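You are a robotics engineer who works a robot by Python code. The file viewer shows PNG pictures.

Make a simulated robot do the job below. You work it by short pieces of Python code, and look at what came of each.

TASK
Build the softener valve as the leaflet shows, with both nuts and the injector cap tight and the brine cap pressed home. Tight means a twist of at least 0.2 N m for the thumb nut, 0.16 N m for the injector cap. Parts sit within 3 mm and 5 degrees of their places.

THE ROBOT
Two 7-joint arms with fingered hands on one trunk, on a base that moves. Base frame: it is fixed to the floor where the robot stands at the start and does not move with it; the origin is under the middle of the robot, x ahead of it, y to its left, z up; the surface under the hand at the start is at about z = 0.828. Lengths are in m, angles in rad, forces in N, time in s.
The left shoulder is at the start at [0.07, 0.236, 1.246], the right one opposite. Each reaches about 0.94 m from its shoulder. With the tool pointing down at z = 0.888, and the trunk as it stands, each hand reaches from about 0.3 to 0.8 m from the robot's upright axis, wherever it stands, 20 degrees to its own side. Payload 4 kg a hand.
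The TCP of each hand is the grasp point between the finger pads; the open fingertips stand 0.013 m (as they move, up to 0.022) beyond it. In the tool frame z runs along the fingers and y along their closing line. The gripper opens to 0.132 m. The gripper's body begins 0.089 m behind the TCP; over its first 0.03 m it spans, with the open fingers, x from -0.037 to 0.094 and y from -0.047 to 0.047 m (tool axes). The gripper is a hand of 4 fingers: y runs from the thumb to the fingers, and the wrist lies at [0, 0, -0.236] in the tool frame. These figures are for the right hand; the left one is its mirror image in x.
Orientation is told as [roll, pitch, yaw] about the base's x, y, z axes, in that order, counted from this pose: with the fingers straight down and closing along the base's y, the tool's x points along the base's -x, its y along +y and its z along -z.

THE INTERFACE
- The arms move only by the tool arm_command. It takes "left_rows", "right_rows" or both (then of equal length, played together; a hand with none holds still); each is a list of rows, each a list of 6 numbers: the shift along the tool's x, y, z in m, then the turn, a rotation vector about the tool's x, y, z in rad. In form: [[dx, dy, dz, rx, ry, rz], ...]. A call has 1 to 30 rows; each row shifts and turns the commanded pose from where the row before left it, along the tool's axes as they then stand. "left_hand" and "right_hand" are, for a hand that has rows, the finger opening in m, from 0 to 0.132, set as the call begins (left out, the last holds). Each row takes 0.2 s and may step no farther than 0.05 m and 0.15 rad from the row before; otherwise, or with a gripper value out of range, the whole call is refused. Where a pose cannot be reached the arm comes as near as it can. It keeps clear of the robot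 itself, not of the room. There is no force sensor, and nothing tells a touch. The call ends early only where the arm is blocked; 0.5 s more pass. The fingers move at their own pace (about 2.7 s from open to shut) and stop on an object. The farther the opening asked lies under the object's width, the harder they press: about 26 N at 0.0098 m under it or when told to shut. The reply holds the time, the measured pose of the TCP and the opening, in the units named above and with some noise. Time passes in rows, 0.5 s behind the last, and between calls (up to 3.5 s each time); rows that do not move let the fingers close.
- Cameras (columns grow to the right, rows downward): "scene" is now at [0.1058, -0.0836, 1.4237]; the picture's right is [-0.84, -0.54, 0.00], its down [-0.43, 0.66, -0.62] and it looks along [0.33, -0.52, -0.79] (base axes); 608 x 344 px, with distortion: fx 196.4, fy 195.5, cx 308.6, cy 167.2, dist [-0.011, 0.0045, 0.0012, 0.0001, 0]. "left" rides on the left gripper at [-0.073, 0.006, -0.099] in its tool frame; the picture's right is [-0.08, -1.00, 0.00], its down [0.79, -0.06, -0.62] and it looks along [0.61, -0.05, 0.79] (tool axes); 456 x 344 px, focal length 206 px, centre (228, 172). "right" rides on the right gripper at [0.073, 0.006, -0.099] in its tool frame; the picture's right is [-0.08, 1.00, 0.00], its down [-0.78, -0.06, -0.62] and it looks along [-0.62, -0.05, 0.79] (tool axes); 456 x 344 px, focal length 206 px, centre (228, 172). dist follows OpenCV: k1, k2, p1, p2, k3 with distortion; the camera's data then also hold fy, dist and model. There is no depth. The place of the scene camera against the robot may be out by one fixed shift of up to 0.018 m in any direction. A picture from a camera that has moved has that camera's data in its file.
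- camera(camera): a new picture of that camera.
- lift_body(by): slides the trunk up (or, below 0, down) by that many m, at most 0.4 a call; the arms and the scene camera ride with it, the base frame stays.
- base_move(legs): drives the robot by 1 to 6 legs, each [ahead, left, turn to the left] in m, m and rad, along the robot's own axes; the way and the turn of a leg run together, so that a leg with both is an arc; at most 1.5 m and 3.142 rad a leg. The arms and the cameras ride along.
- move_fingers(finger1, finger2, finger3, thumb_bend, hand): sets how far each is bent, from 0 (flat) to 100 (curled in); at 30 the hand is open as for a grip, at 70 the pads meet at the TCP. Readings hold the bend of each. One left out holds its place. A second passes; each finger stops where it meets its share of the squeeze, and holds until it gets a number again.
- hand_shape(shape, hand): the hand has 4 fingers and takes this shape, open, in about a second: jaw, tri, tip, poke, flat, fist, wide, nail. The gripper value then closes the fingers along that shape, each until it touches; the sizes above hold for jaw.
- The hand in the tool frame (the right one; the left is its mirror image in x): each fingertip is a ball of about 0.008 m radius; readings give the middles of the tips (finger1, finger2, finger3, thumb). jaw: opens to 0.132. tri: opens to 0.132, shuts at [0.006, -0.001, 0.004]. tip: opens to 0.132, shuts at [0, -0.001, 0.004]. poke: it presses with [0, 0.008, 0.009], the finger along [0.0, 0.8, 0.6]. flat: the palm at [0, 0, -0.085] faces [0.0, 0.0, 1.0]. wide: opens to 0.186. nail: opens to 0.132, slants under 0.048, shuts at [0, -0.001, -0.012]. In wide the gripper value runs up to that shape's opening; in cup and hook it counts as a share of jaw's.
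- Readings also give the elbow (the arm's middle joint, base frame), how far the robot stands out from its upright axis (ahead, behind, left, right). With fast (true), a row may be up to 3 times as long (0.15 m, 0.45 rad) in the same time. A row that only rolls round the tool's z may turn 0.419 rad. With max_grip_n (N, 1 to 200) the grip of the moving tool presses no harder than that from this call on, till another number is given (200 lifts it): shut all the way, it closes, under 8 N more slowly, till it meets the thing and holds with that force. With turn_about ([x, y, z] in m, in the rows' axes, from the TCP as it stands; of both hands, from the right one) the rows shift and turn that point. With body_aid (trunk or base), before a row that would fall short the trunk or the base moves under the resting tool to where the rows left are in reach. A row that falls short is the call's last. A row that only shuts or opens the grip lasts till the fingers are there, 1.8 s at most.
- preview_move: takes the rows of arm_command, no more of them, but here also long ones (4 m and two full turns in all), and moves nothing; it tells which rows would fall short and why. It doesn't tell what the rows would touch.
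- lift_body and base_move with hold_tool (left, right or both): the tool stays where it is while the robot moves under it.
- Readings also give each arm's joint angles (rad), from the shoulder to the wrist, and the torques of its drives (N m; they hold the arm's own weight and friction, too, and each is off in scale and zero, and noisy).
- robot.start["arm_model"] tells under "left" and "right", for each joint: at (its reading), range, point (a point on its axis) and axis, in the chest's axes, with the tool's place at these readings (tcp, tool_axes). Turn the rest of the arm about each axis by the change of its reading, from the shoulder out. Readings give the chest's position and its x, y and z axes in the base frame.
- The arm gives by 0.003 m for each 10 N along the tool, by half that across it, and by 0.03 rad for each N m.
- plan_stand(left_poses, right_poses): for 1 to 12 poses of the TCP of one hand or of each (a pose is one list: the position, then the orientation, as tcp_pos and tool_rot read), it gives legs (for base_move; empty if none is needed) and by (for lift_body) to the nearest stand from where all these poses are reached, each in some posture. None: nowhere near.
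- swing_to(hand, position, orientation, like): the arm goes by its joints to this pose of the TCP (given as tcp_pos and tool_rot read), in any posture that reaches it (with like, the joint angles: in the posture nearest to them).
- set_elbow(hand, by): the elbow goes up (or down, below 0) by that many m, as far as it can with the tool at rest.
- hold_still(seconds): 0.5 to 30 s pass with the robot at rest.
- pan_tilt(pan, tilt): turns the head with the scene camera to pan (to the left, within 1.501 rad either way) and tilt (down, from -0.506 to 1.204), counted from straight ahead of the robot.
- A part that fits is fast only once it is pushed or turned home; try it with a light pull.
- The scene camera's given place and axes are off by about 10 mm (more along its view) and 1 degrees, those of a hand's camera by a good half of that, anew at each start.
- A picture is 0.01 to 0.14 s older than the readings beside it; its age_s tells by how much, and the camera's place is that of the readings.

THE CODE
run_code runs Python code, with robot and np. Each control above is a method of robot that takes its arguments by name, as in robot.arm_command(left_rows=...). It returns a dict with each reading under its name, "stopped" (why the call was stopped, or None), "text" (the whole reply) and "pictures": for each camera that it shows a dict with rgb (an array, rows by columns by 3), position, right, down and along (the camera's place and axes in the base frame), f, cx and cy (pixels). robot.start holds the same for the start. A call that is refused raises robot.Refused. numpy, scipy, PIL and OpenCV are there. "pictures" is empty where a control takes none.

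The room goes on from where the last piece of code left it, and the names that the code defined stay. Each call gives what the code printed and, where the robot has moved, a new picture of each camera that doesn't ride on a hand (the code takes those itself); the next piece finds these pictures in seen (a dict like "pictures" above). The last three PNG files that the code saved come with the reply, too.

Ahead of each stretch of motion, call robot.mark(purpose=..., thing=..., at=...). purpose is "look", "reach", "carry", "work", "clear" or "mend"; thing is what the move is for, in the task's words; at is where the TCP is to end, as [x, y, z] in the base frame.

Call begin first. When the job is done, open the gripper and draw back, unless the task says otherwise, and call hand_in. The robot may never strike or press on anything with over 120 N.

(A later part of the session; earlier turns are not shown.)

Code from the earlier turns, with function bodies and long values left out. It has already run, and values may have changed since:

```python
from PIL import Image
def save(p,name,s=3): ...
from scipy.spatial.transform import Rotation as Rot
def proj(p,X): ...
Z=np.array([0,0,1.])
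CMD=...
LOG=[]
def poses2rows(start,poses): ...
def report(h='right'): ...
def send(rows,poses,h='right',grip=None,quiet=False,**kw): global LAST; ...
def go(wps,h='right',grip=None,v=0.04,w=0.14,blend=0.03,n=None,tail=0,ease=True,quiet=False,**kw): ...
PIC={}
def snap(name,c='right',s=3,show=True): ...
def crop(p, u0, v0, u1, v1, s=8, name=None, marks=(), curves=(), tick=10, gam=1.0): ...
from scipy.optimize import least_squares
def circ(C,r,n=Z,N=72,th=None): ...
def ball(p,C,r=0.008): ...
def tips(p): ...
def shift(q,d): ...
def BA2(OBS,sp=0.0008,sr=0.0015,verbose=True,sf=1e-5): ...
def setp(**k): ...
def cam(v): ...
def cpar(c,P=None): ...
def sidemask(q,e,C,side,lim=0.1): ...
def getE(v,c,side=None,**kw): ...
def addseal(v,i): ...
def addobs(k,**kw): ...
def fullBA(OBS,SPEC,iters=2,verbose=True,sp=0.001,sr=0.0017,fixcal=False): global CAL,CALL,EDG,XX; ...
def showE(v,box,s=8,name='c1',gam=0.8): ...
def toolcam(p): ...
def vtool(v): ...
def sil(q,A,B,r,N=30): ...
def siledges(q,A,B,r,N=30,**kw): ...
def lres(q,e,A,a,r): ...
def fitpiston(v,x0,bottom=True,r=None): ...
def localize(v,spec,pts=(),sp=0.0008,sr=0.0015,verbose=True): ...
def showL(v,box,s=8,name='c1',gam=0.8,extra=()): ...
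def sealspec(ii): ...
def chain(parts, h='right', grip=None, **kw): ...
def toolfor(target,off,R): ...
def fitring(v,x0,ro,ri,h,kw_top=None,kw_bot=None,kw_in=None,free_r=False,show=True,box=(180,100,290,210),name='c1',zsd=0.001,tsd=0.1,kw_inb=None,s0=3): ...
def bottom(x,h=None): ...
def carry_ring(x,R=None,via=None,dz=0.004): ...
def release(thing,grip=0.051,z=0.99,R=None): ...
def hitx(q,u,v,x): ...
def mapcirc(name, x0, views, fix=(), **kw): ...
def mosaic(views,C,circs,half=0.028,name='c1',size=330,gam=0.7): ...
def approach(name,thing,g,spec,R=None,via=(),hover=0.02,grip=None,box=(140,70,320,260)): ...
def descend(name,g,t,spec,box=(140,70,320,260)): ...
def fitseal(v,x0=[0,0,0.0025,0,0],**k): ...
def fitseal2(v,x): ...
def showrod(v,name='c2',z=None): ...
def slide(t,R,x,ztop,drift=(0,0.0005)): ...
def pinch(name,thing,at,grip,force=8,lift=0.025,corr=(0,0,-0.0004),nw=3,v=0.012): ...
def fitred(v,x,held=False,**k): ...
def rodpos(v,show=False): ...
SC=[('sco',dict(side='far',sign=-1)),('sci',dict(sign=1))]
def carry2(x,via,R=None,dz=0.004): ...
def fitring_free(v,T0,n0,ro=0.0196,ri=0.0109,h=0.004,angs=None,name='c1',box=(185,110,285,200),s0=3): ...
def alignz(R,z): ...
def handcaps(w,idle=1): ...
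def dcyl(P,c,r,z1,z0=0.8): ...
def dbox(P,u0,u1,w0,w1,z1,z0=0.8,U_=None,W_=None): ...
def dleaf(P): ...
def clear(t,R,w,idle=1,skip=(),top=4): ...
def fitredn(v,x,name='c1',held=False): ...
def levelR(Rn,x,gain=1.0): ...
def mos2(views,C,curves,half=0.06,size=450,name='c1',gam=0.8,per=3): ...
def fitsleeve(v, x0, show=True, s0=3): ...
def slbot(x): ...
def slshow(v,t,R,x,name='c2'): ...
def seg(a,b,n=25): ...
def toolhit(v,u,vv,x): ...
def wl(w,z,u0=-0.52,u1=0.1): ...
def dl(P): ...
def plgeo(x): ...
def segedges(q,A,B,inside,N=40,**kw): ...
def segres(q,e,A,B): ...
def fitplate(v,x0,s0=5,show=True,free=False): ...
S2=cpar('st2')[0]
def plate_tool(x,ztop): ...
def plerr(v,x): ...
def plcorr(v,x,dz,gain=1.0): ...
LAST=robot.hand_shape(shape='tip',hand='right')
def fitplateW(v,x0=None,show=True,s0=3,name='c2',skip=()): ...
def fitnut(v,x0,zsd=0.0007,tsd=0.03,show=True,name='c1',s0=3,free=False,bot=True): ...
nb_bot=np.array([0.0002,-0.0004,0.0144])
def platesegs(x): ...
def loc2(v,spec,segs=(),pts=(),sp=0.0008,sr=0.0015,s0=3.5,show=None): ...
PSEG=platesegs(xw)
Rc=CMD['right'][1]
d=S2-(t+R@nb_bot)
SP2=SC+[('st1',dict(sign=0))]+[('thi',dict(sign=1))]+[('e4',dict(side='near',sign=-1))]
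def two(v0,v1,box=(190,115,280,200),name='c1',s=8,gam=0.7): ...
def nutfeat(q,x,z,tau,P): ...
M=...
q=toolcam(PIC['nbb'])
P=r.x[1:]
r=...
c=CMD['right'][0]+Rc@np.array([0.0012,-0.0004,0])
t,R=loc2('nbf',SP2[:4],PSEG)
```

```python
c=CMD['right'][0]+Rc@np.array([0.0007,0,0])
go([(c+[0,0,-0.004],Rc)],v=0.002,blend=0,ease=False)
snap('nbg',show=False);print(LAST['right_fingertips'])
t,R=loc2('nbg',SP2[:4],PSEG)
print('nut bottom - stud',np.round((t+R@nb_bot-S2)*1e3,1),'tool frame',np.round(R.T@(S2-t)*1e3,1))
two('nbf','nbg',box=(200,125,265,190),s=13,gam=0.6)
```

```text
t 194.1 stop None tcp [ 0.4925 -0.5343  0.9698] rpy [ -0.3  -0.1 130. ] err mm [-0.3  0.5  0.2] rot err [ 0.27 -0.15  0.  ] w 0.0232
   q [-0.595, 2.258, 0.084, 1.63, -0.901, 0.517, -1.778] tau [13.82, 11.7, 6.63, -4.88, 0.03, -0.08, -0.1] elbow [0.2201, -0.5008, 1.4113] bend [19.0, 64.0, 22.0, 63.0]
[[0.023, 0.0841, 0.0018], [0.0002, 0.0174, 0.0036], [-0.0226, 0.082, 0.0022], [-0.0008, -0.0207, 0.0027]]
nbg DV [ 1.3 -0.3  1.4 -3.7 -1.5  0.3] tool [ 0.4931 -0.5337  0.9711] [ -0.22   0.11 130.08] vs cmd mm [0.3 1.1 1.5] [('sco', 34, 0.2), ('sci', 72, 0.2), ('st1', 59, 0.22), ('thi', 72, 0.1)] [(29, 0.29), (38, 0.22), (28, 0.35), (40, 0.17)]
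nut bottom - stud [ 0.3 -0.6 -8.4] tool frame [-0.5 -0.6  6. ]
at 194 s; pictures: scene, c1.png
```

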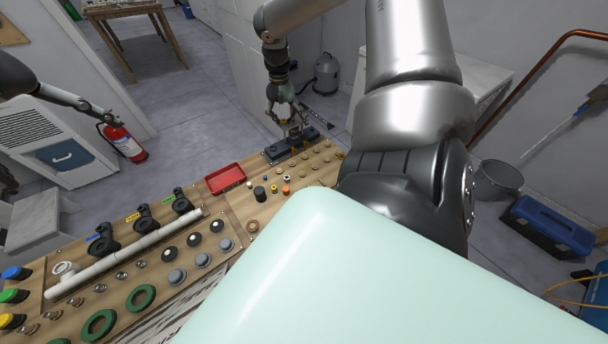

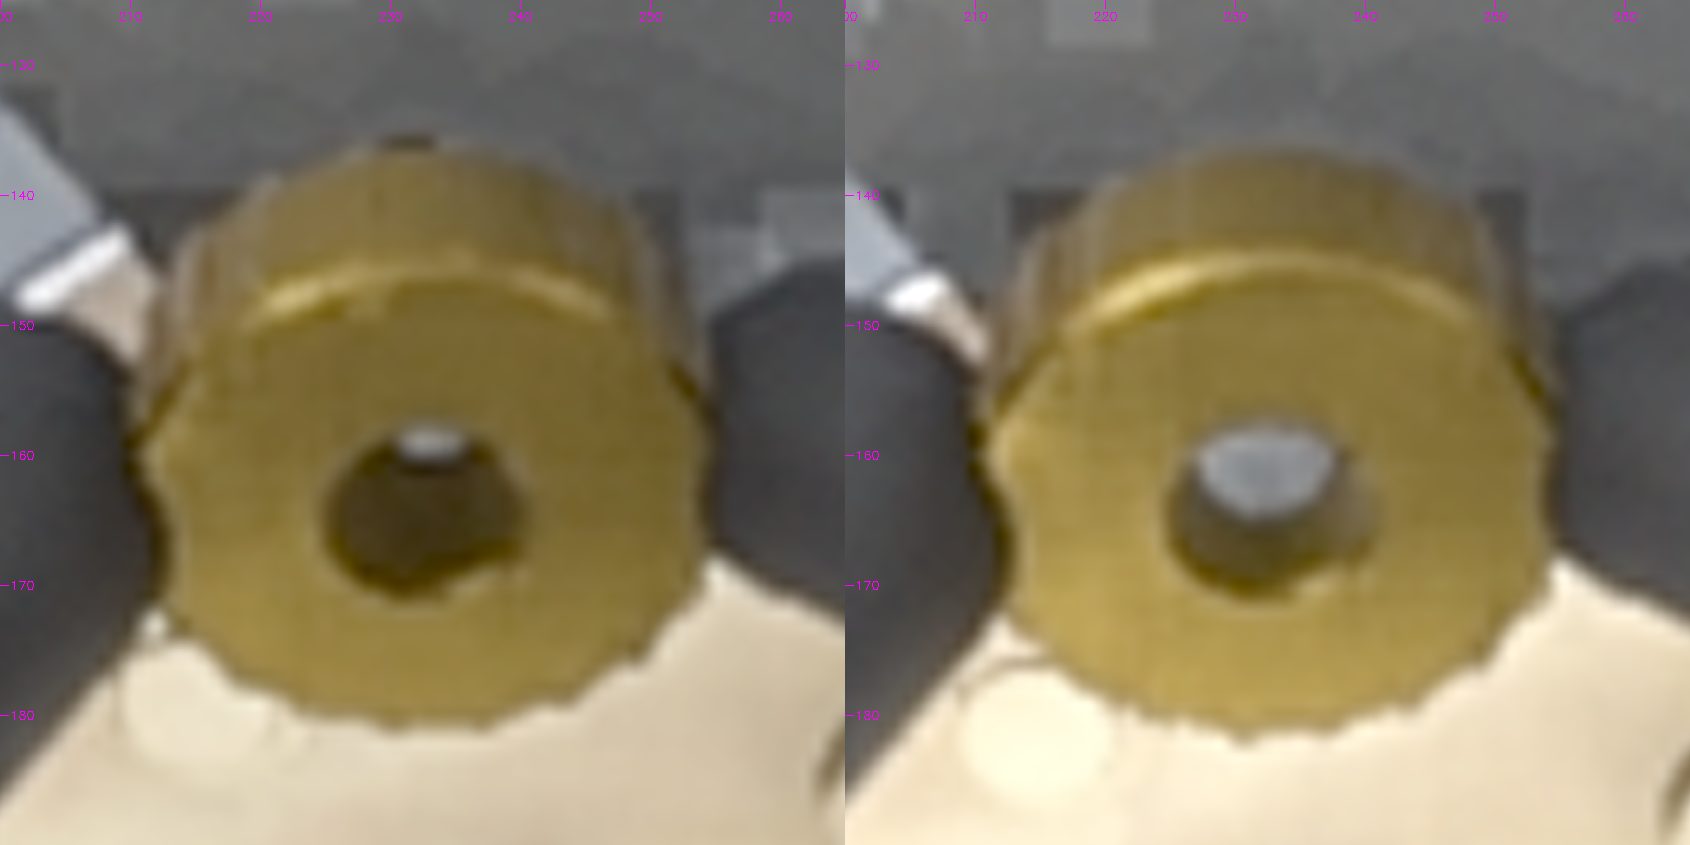

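```python
c=CMD['right'][0].copy()
go([(c+[0,0,-0.0055],Rc)],v=0.002,blend=0,ease=False)
snap('nbh',show=False);print(LAST['right_fingertips'])
t,R=loc2('nbh',SP2[:4],PSEG)
print('nut bottom - stud',np.round((t+R@nb_bot-S2)*1e3,1),'tool frame',np.round(R.T@(S2-t)*1e3,1))
two('nbg','nbh',box=(200,125,265,190),s=13,gam=0.6)
```

```text
t 195.0 stop None tcp [ 0.4932 -0.5347  0.9664] rpy [ -0.3   0.  130. ] err mm [0.4 0.1 2.3] rot err [ 0.18 -0.22  0.  ] w 0.0235
   q [-0.604, 2.257, 0.086, 1.627, -0.894, 0.511, -1.778] tau [12.79, 10.43, 5.09, -3.45, -0.06, 0.14, -0.11] elbow [0.2232, -0.5026, 1.4114] bend [19.0, 64.0, 22.0, 63.0]
[[0.023, 0.0841, 0.0018], [0.0002, 0.0174, 0.0036], [-0.0226, 0.082, 0.0022], [0.0002, -0.0202, 0.0027]]
nbh DV [ 0.5  0.  -0.  -3.3  0.1  3.6] tool [ 0.4934 -0.5339  0.9676] [ -0.21   0.13 130.11] vs cmd mm [0.6 1.  3.5] [('sco', 34, 0.2), ('sci', 72, 0.19), ('st1', 63, 0.22), ('thi', 72, 0.11)] [(27, 0.19), (37, 0.12), (25, 0.43), (40, 0.2)]
nut bottom - stud [  0.6  -0.8 -11.9] tool frame [-0.7 -0.5  2.5]
at 195 s; pictures: scene, c1.png
```

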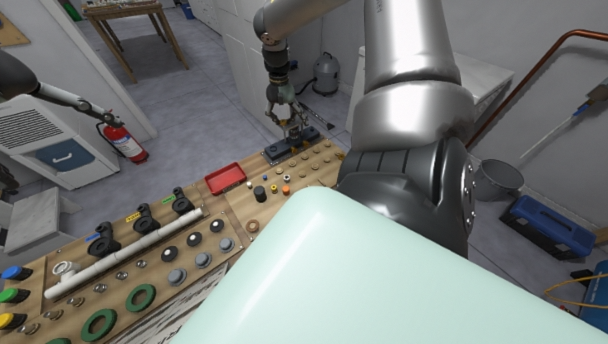

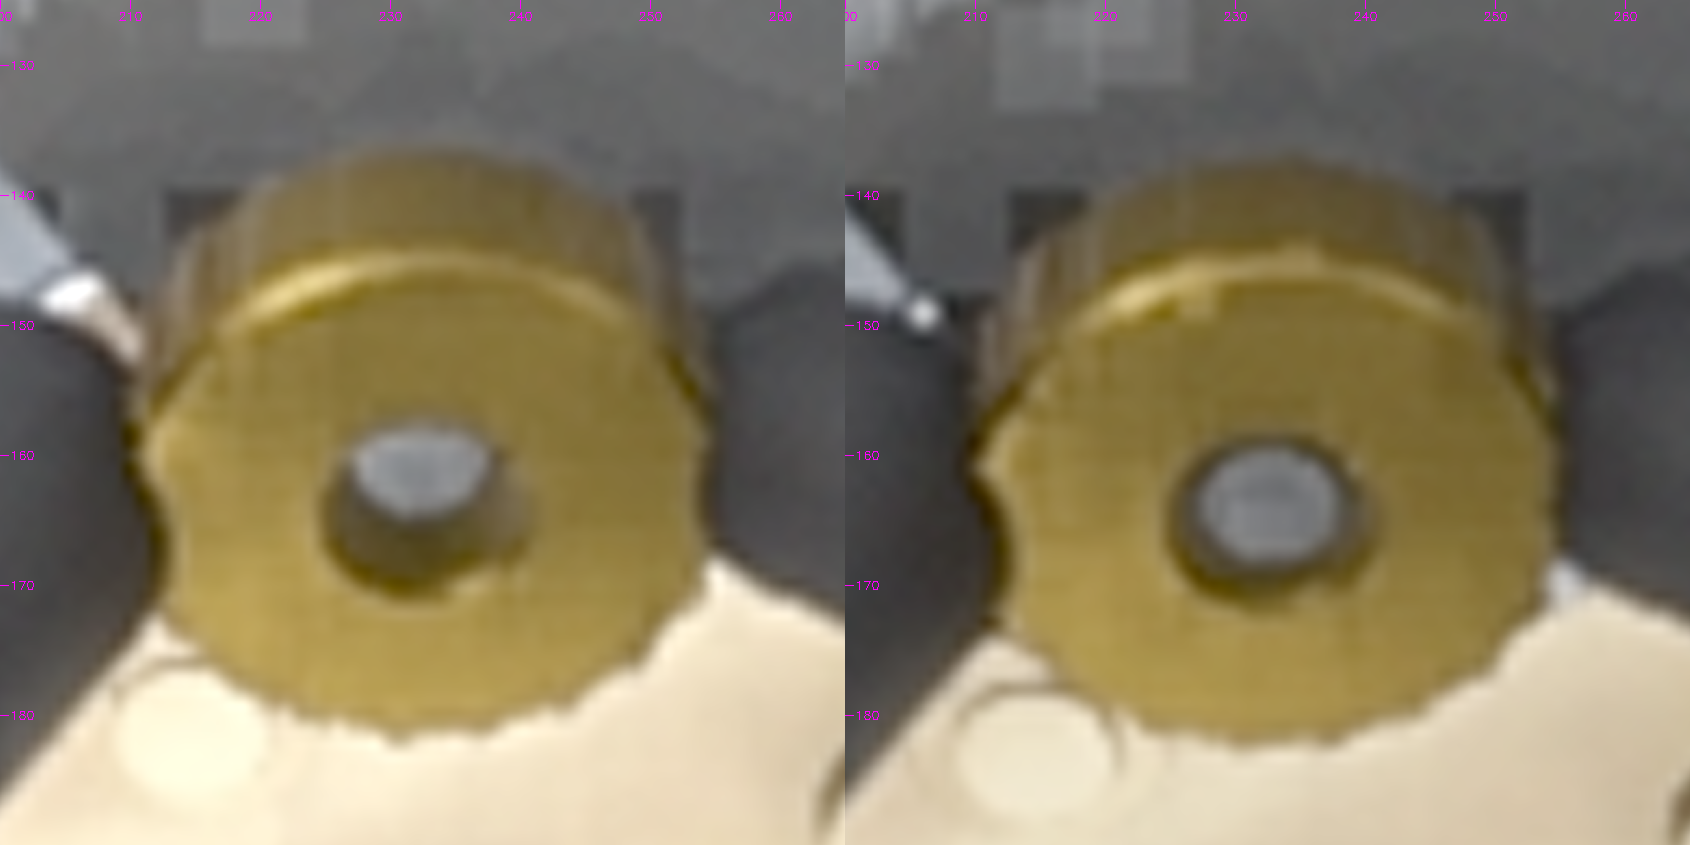

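```python
def screw(deg,dz,off=(-0.0006,-0.0005),step=0.14,tail=0,**kw):
    # turn clockwise (seen from above) by deg about the vertical through tool point off; sink dz
    p,R=CMD['right'];o=np.array([off[0],off[1],0]);A=p+R@o
    n=max(1,int(np.ceil(abs(np.radians(deg))/step)));poses=[]
    for i in range(1,n+1):
        Ri=Rot.from_rotvec([0,0,-np.radians(deg)*i/n]).as_matrix()@R;poses.append((A-Ri@o-Z*dz*i/n,Ri))
    poses+=[poses[-1]]*tail
    return send(poses2rows((p,R),poses),poses,**kw)
robot.mark(purpose='work',thing='thumb nut',at=[float(S2[0]),float(S2[1]),0.962])
screw(120,0.0005)
snap('nbi',show=False);print(LAST['right_fingertips'])
two('nbh','nbi',box=(200,125,265,190),s=13,gam=0.6)
save(PIC['nbi'],'nbi.png',3)
```

```text
t 198.3 stop None tcp [ 0.4932 -0.5342  0.9661] rpy [0.1 0.1 9.8] err mm [ 1.  -0.6  2.5] rot err [ 0.05  0.07 -0.2 ] w 0.0237
   q [-0.716, 2.08, 0.412, 1.573, -1.197, 0.374, 0.183] tau [12.15, 11.2, 7.56, -2.66, 0.09, 0.23, -0.11] elbow [0.21, -0.5334, 1.3606] bend [19.0, 64.0, 22.0, 63.0]
[[0.023, 0.0841, 0.0018], [0.0002, 0.0174, 0.0036], [-0.0226, 0.082, 0.0022], [0.0002, -0.0202, 0.0027]]
at 198 s; pictures: scene, c1.png, nbi.png
```

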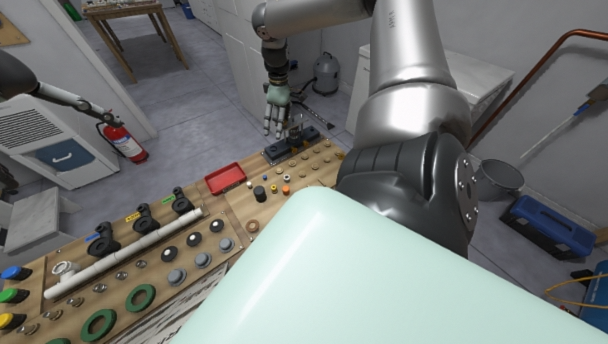

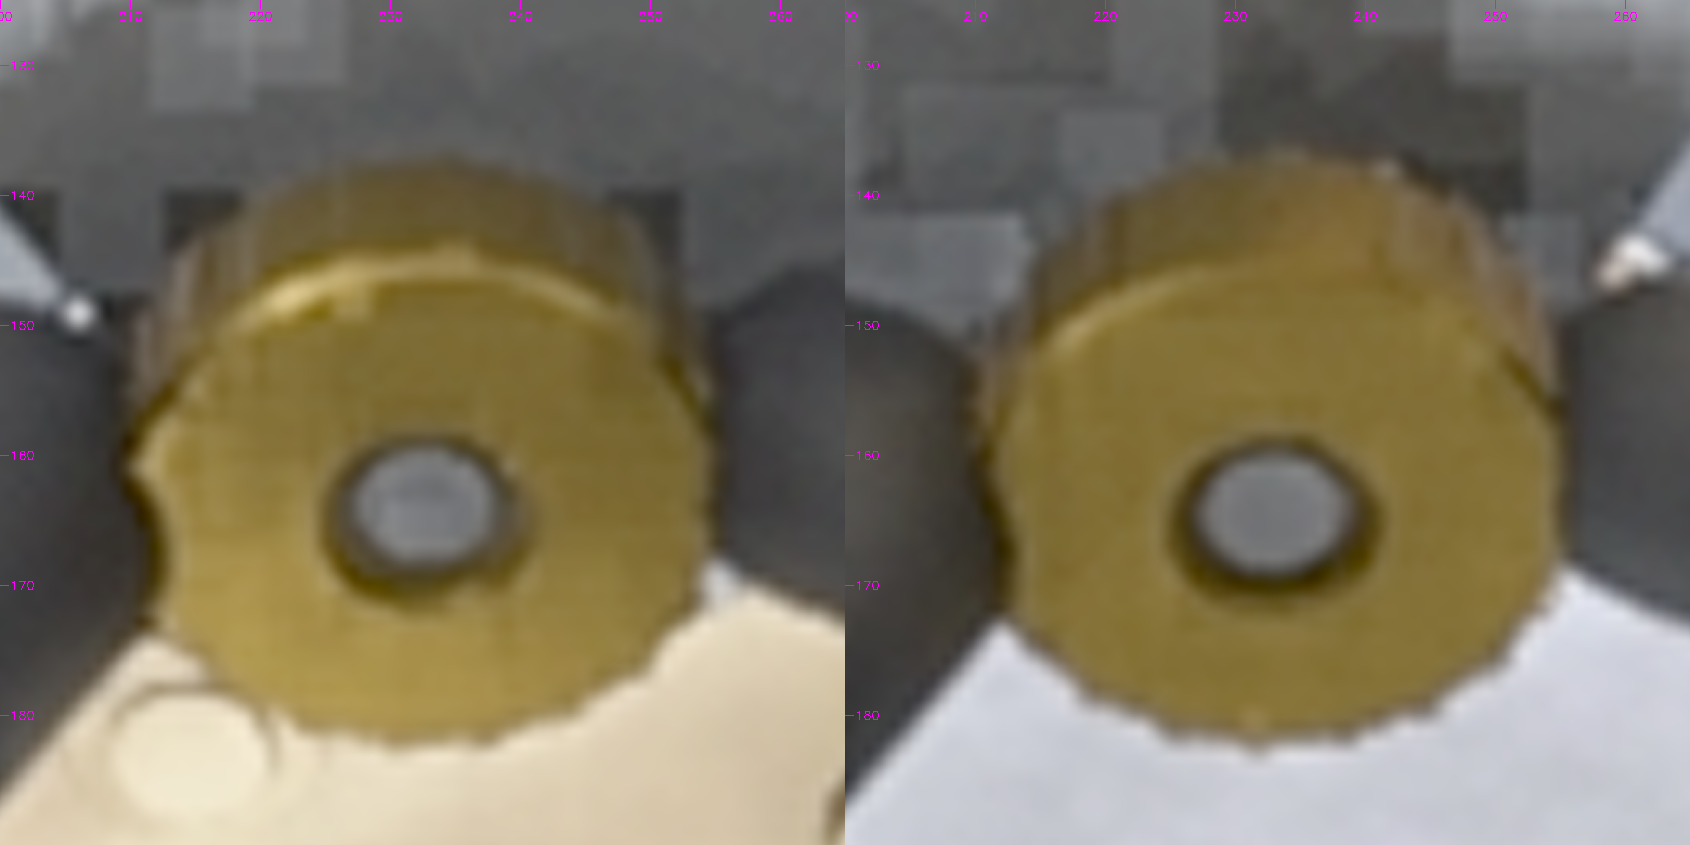

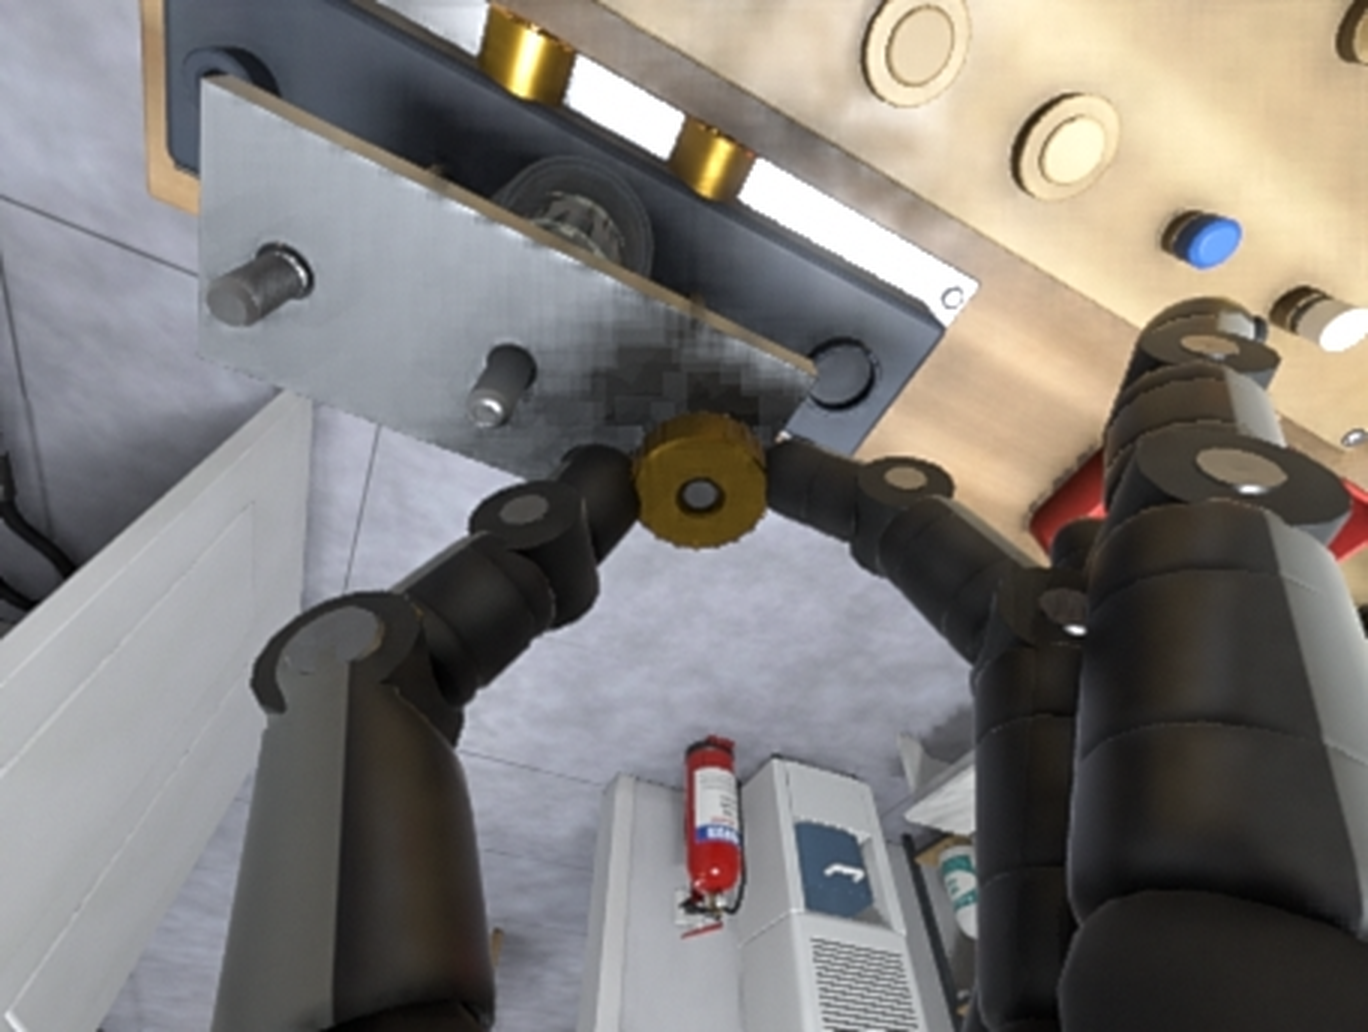

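```python
print(LAST['right joints allow a turn about the tool\'s z of'] if 'right joints allow a turn about the tool\'s z of' in LAST else [k for k in LAST])
def spin(deg,off=(-0.0006,-0.0005),step=0.28,pre=(),post=(),**kw):
    # pure roll rows about the tool point off (clockwise from above for deg>0)
    p,R=CMD['right'];o=np.array([off[0],off[1],0]);A=p+R@o
    n=max(1,int(np.ceil(abs(np.radians(deg))/step)));wt=np.ones(n+1);wt[0]=0.5;wt[-1]=0.5;wt*=np.radians(deg)/wt.sum()
    rows=[[0,0,0,0,0,float(a)] for a in wt];poses=[]
    for a in np.cumsum(wt):
        Ri=R@Rot.from_rotvec([0,0,a]).as_matrix();poses.append((A-Ri@o,Ri))
    return send(rows,poses,turn_about=[float(v) for v in o],**kw)
print(robot.preview_move(right_rows=[[0,0,0,0,0,0.28]]*10)['text'])
```

```text
[2.793, -3.491]
every row is in reach
right fingertips at the last pose, as now bent (base frame): [[0.553, -0.596, 0.963], [0.501, -0.55, 0.961], [0.512, -0.617, 0.963], [0.482, -0.517, 0.962]]
at 198 s; pictures: scene
```

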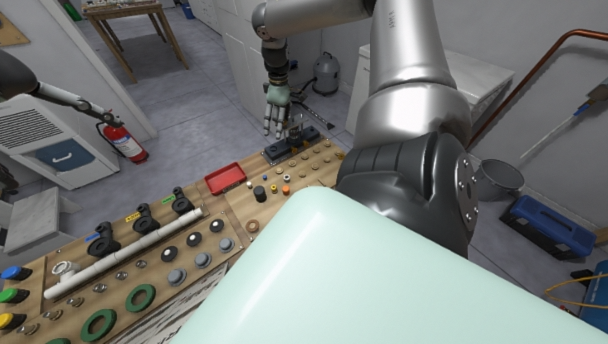

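```python
spin(150,step=0.25)
snap('nbj',show=False);print(LAST['right_fingertips'],LAST['right joints allow a turn about the tool\'s z of'])
two('nbi','nbj',box=(200,125,265,190),s=13,gam=0.6)
save(PIC['nbj'],'nbj.png',3)
```

```text
t 201.0 stop None tcp [ 0.4927 -0.5345  0.9661] rpy [   0.     0.1 -140.4] err mm [-0.9 -0.5  2.5] rot err [ 0.07 -0.09 -0.43] w 0.0238
   q [-0.771, 2.044, 0.513, 1.552, -1.26, 0.339, 2.777] tau [12.88, 10.21, 8.18, -2.98, 0.52, -0.02, -0.1] elbow [0.2093, -0.536, 1.3505] bend [19.0, 64.0, 24.0, 63.0]
[[0.023, 0.0841, 0.0018], [0.0002, 0.0174, 0.0036], [-0.0236, 0.08, 0.0025], [0.0002, -0.0202, 0.0027]] [0.175, -6.109]
at 201 s; pictures: scene, c1.png, nbj.png
```

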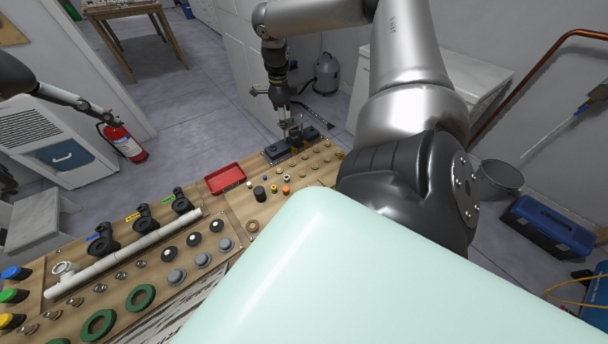

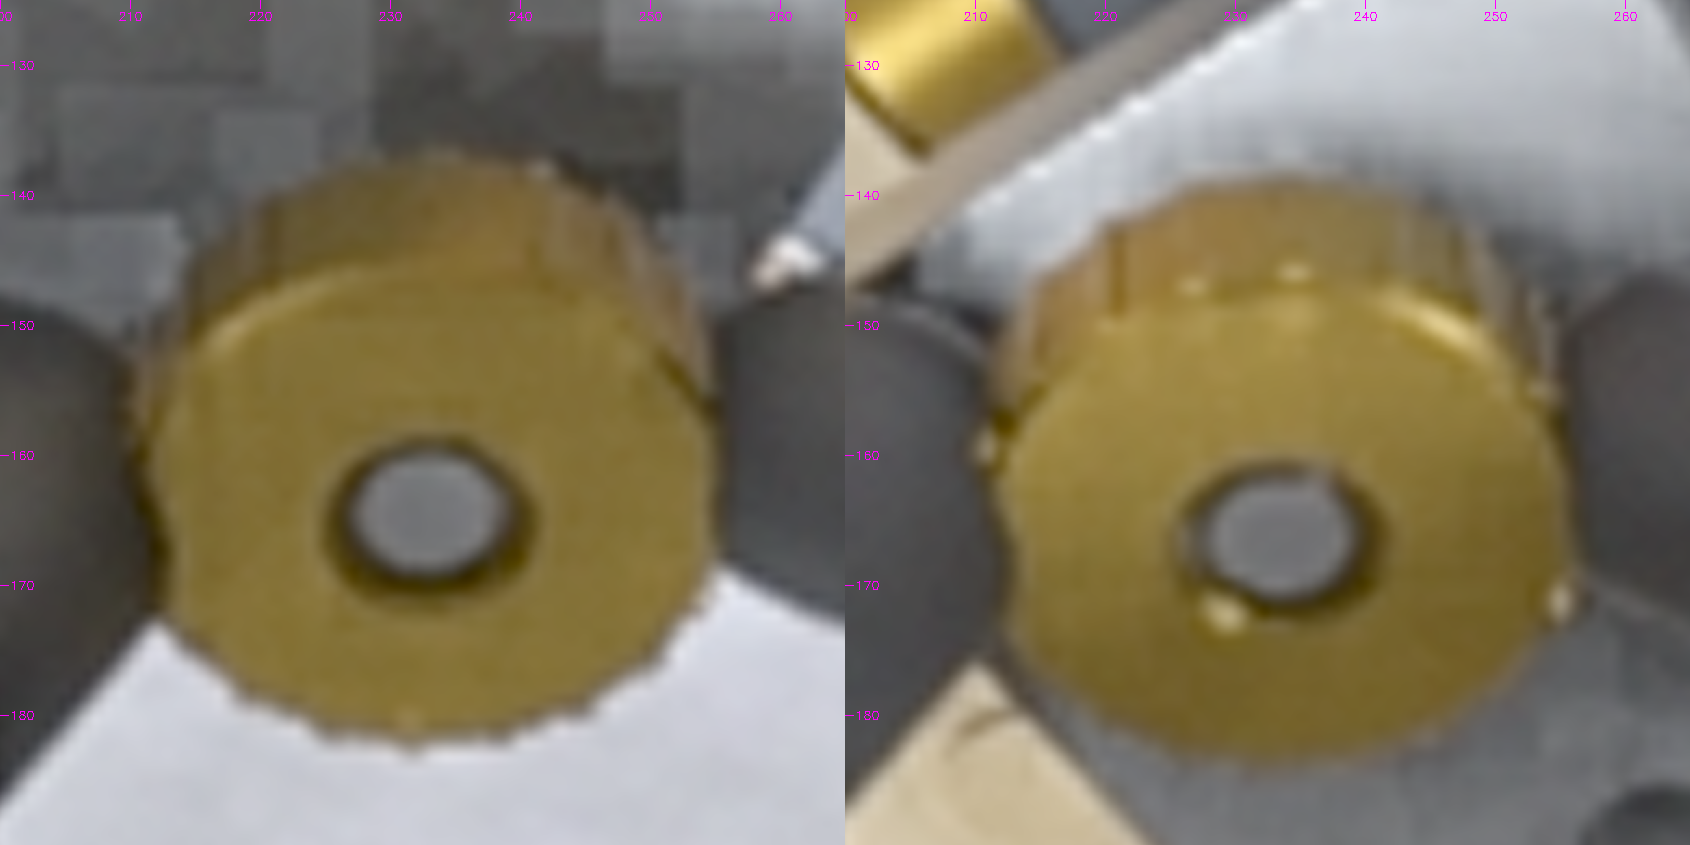

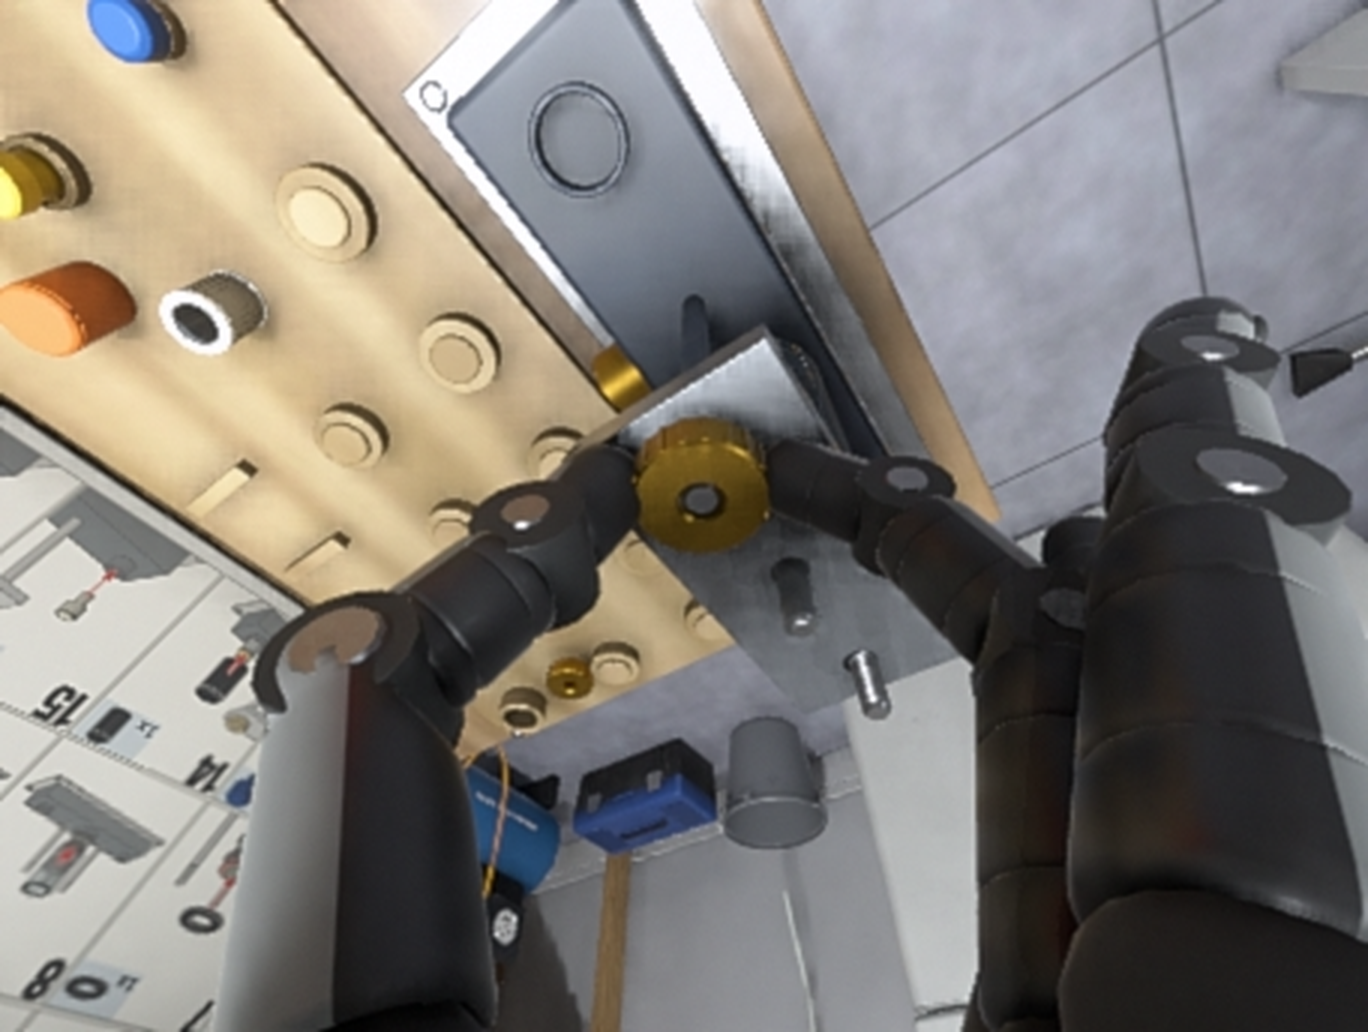

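```python
def windback(deg,ctr,grip=0.033,lift=0.010,step=0.40,off=(0,-0.0008)):
    # open, rise, roll back (anticlockwise from above), sink to the commanded centre ctr
    p,R=CMD['right'];poses=[(p,R)];up=np.r_[ctr[:2],max(p[2],ctr[2])+lift]
    poses.append((up,R));n=int(np.ceil(np.radians(deg)/step));wt=np.ones(n+1);wt[0]=0.5;wt[-1]=0.5;wt*=np.radians(deg)/wt.sum()
    for a in np.cumsum(wt): poses.append((up,R@Rot.from_rotvec([0,0,-a]).as_matrix()))
    Re=poses[-1][1];poses+=[(up*0.4+np.array(ctr)*0.6,Re),(np.array(ctr),Re)]
    rows=poses2rows((p,R),poses)
    for i in range(2,len(rows)-2): rows[i]=[0.,0.,0.,0.,0.,rows[i][5]]
    return send(rows,poses,grip=grip)
ctr=np.array([0.4928,-0.5340,0.9640])
windback(272,ctr)
snap('nbk',show=False);print(LAST['right_fingertips'])
SP3=SC+[('st1',dict(sign=0)),('st2',dict(sign=-1))]+[('thi',dict(sign=1))]
t,R=loc2('nbk',SP3,PSEG);print('stud in tool',np.round(R.T@(S2-t)*1e3,1))
two('nbh','nbk',box=(190,120,280,195),s=9,gam=0.6)
for n,u,w,x in [('f2 dist',906/3,477/3,0.0085),('th dist',521/3,510/3,0.010)]: print(n,np.round(toolhit('nbj',u-.33,w-.33,x)*1e3,1))
```

```text
t 205.5 stop None tcp [ 0.4925 -0.5332  0.967 ] rpy [ -0.1  -0.2 131.8] err mm [-0.3  0.8  3. ] rot err [ 0.17  0.07 -0.16] w 0.0333
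   q [-0.593, 2.36, -0.047, 1.651, -0.721, 0.567, -1.721] tau [14.8, 10.82, 5.43, -5.22, 0.0, -0.09, -0.08] elbow [0.2327, -0.4827, 1.4331] bend [2.0, 60.0, 3.0, 60.0]
[[0.0223, 0.1007, -0.0115], [-0.0008, 0.0245, 0.0044], [-0.023, 0.0997, -0.0092], [0.0001, -0.0259, 0.0046]]
nbk DV [ 1.6  1.8  1.8 -1.7  0.7  1.3] tool [ 0.4938 -0.5334  0.9668] [  0.07  -0.09 131.95] vs cmd mm [1.  0.6 2.8] [('sco', 34, 0.21), ('sci', 72, 0.2), ('st1', 65, 0.36), ('st2', 72, 0.2), ('thi', 72, 0.1)] [(30, 0.19), (38, 0.15), (23, 0.65), (40, 0.23)]
stud in tool [-0.6  0.1  1.7]
f2 dist [  8.5  35.  -10.1]
th dist [ 10.  -30.  -14.5]
at 206 s; pictures: scene, c1.png
```

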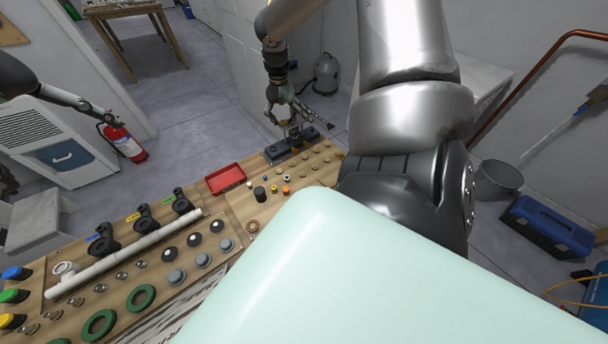

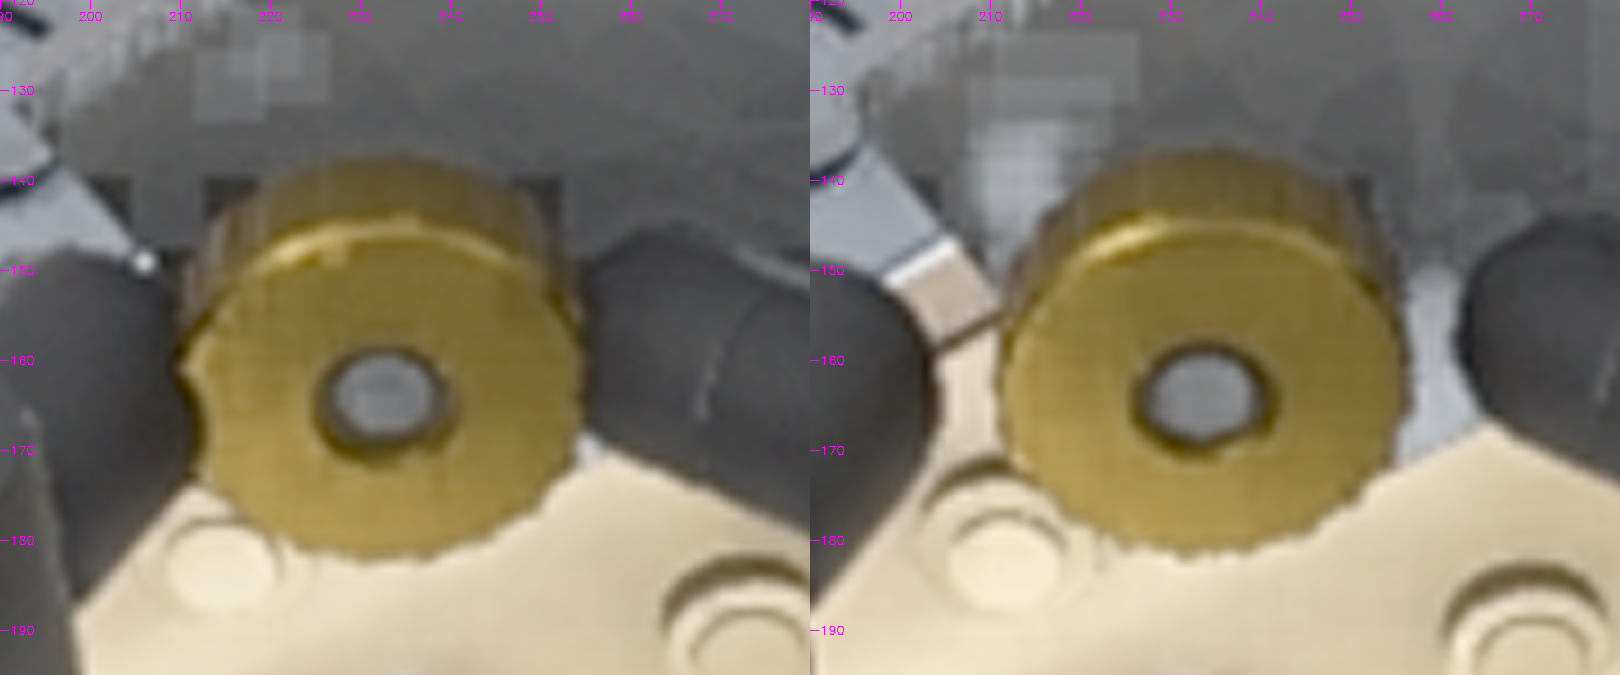

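```python
def stroke(deg,corr=(0,0,0),grip=0.016,force=10,off=(0,-0.0007),step=0.30,nw=2,tail=0):
    p,R=CMD['right'];o=np.array([off[0],off[1],0]);p=p+np.array(corr);A=p+R@o
    rows=[[float(v) for v in R.T@np.array(corr)]+[0.,0.,0.]]+[[0.]*6]*nw;poses=[(p,R)]*(1+nw)
    n=max(1,int(np.ceil(abs(np.radians(deg))/step)));wt=np.ones(n+1);wt[0]=0.5;wt[-1]=0.5;wt*=np.radians(deg)/wt.sum()
    for a,b in zip(wt,np.cumsum(wt)):
        Ri=R@Rot.from_rotvec([0,0,b]).as_matrix();poses.append((A-Ri@o,Ri));rows.append([0.,0.,0.,0.,0.,float(a)])
    rows+=[[0.]*6]*tail;poses+=[poses[-1]]*tail
    kw={} if force is None else dict(max_grip_n=force)
    return send(rows,poses,grip=grip,turn_about=[float(v) for v in o],**kw)
d=S2-(t+R@np.array([0,-0.0007,0]));print(d)
stroke(272,corr=[d[0],d[1],-0.0015])
snap('nbl',show=False);print(LAST['right_fingertips'],LAST['right joints allow a turn about the tool\'s z of'])
two('nbj','nbl',box=(190,110,280,195),s=9,gam=0.6)
```

```text
[-0.001  -0.0001 -0.0017]
t 209.9 stop None tcp [ 0.4922 -0.5366  0.9643] rpy [  -0.1   -0.2 -140.5] err mm [-0.6 -2.4  1.8] rot err [-0.1   0.21 -0.49] w 0.0223
   q [-0.775, 2.042, 0.513, 1.559, -1.255, 0.33, 2.782] tau [15.03, 12.12, 9.91, -2.88, 0.36, 0.66, 0.0] elbow [0.2053, -0.5395, 1.3505] bend [21.0, 64.0, 26.0, 63.0]
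[[0.0223, 0.0831, 0.0023], [-0.0003, 0.0175, 0.0046], [-0.0219, 0.0778, 0.0035], [0.0, -0.0205, 0.0031]] [0.175, -6.109]
at 210 s; pictures: scene, c1.png
```

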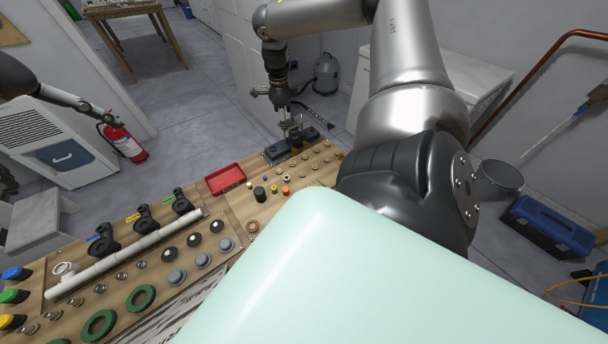

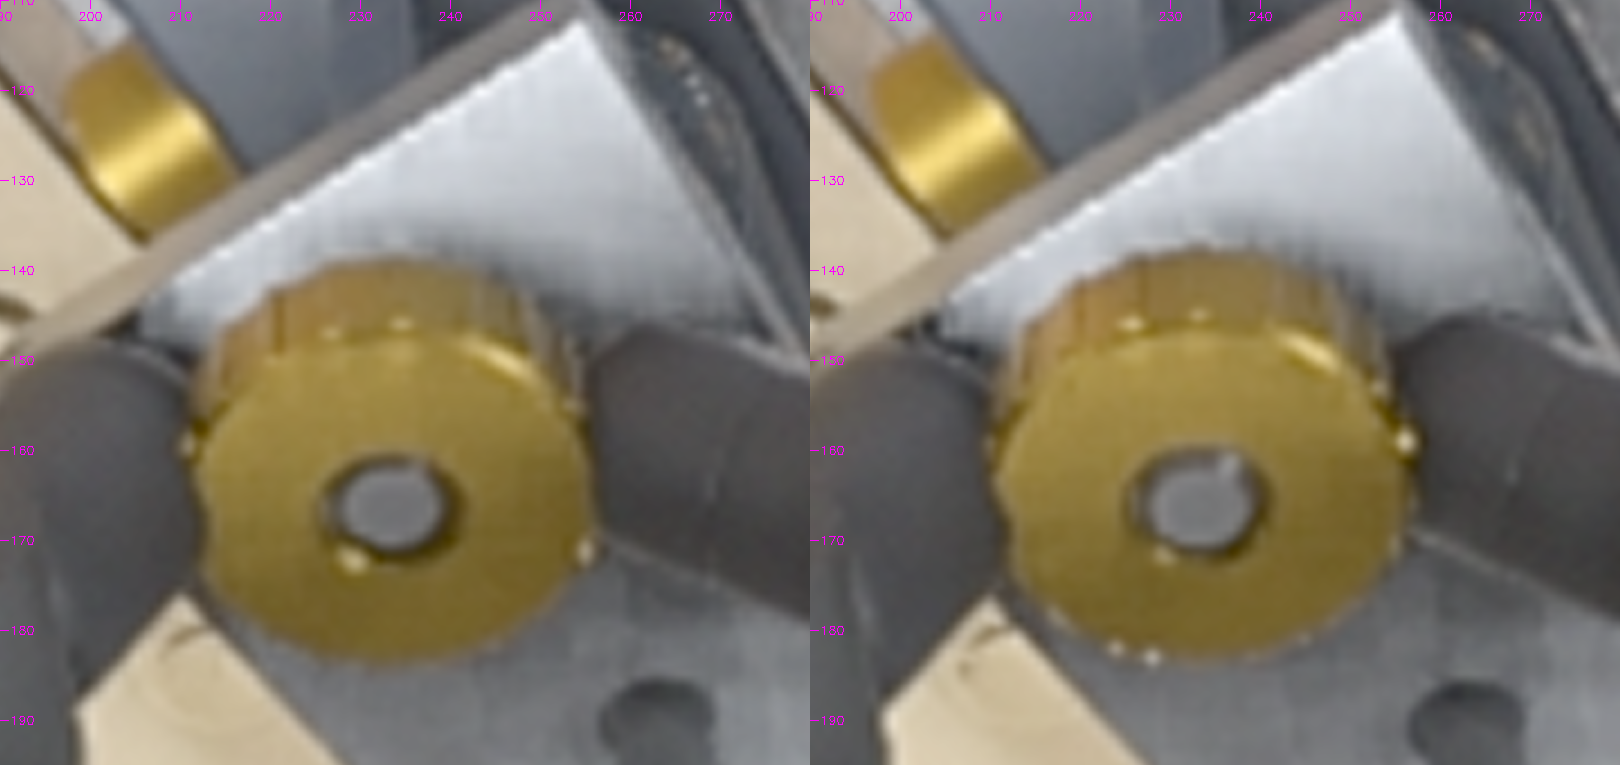

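```python
r=robot.camera(camera='right');print([k for k in r]);print(r['text'][:600])
print(np.array([l[3]['right_joint torques'][6] for l in LOG[-60:]]))
print(np.mean([l[3]['right_joint torques'][6] for l in LOG[:-6]]),np.std([l[3]['right_joint torques'][6] for l in LOG[:-6]]))
```

```text
['stopped', 'text', 'taken', 'pictures']
taken
[-0.09 -0.17 -0.14 -0.06 -0.13 -0.12 -0.18 -0.09 -0.12 -0.1  -0.12 -0.1  -0.14 -0.07 -0.16 -0.13 -0.09 -0.15 -0.15 -0.12 -0.15 -0.06 -0.14 -0.14 -0.04 -0.12
 -0.11 -0.08 -0.06 -0.19 -0.1  -0.14 -0.18 -0.18 -0.09 -0.1  -0.06 -0.08 -0.1  -0.13 -0.12 -0.06 -0.11 -0.04 -0.11 -0.11  0.   -0.06 -0.12 -0.11 -0.11 -0.07
 -0.13 -0.09 -0.1  -0.11 -0.11 -0.1  -0.08  0.  ]
-0.10895833333333334 0.03820119889770768
at 210 s; pictures: none, as the robot has not moved
```

```python
def twist(n=2):
    global LAST
    v=[LAST['right_joint torques'][6]]
    for i in range(n):
        LAST=robot.hold_still(seconds=0.5);v.append(LAST['right_joint torques'][6])
    v=np.array(v)+0.109;print('twist',np.round(v,2),'mean',round(v.mean(),3));return v
twist(2);report()
```

```text
twist [0.11 0.06 0.06] mean 0.076
t 210.9 stop None tcp [ 0.4922 -0.5365  0.9644] rpy [  -0.1   -0.2 -140.5] err mm [-0.6 -2.3  1.9] rot err [-0.1   0.21 -0.49] w 0.0223
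   q [-0.775, 2.042, 0.513, 1.559, -1.255, 0.33, 2.782] tau [15.47, 12.17, 10.04, -2.45, 0.5, 0.6, -0.05] elbow [0.2085, -0.5378, 1.3504] bend [21.0, 64.0, 26.0, 63.0]
at 211 s; pictures: scene
```

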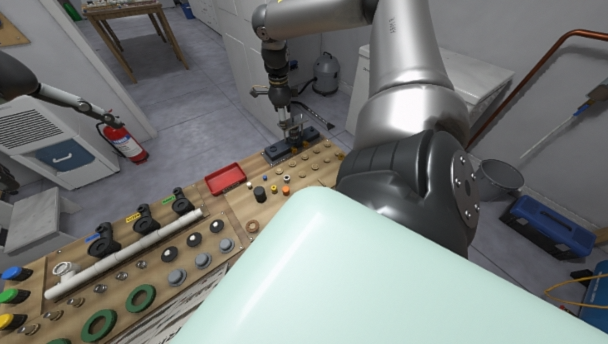

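```python
save(PIC['leafB'],'c1.png',3)
crop(PIC['plb'],320,0,456,130,8,'c2',gam=0.6)
crop(PIC['slb'],290,20,400,120,10,'c3',gam=0.6)
```

```text
at 211 s; pictures: c1.png, c2.png, c3.png
```

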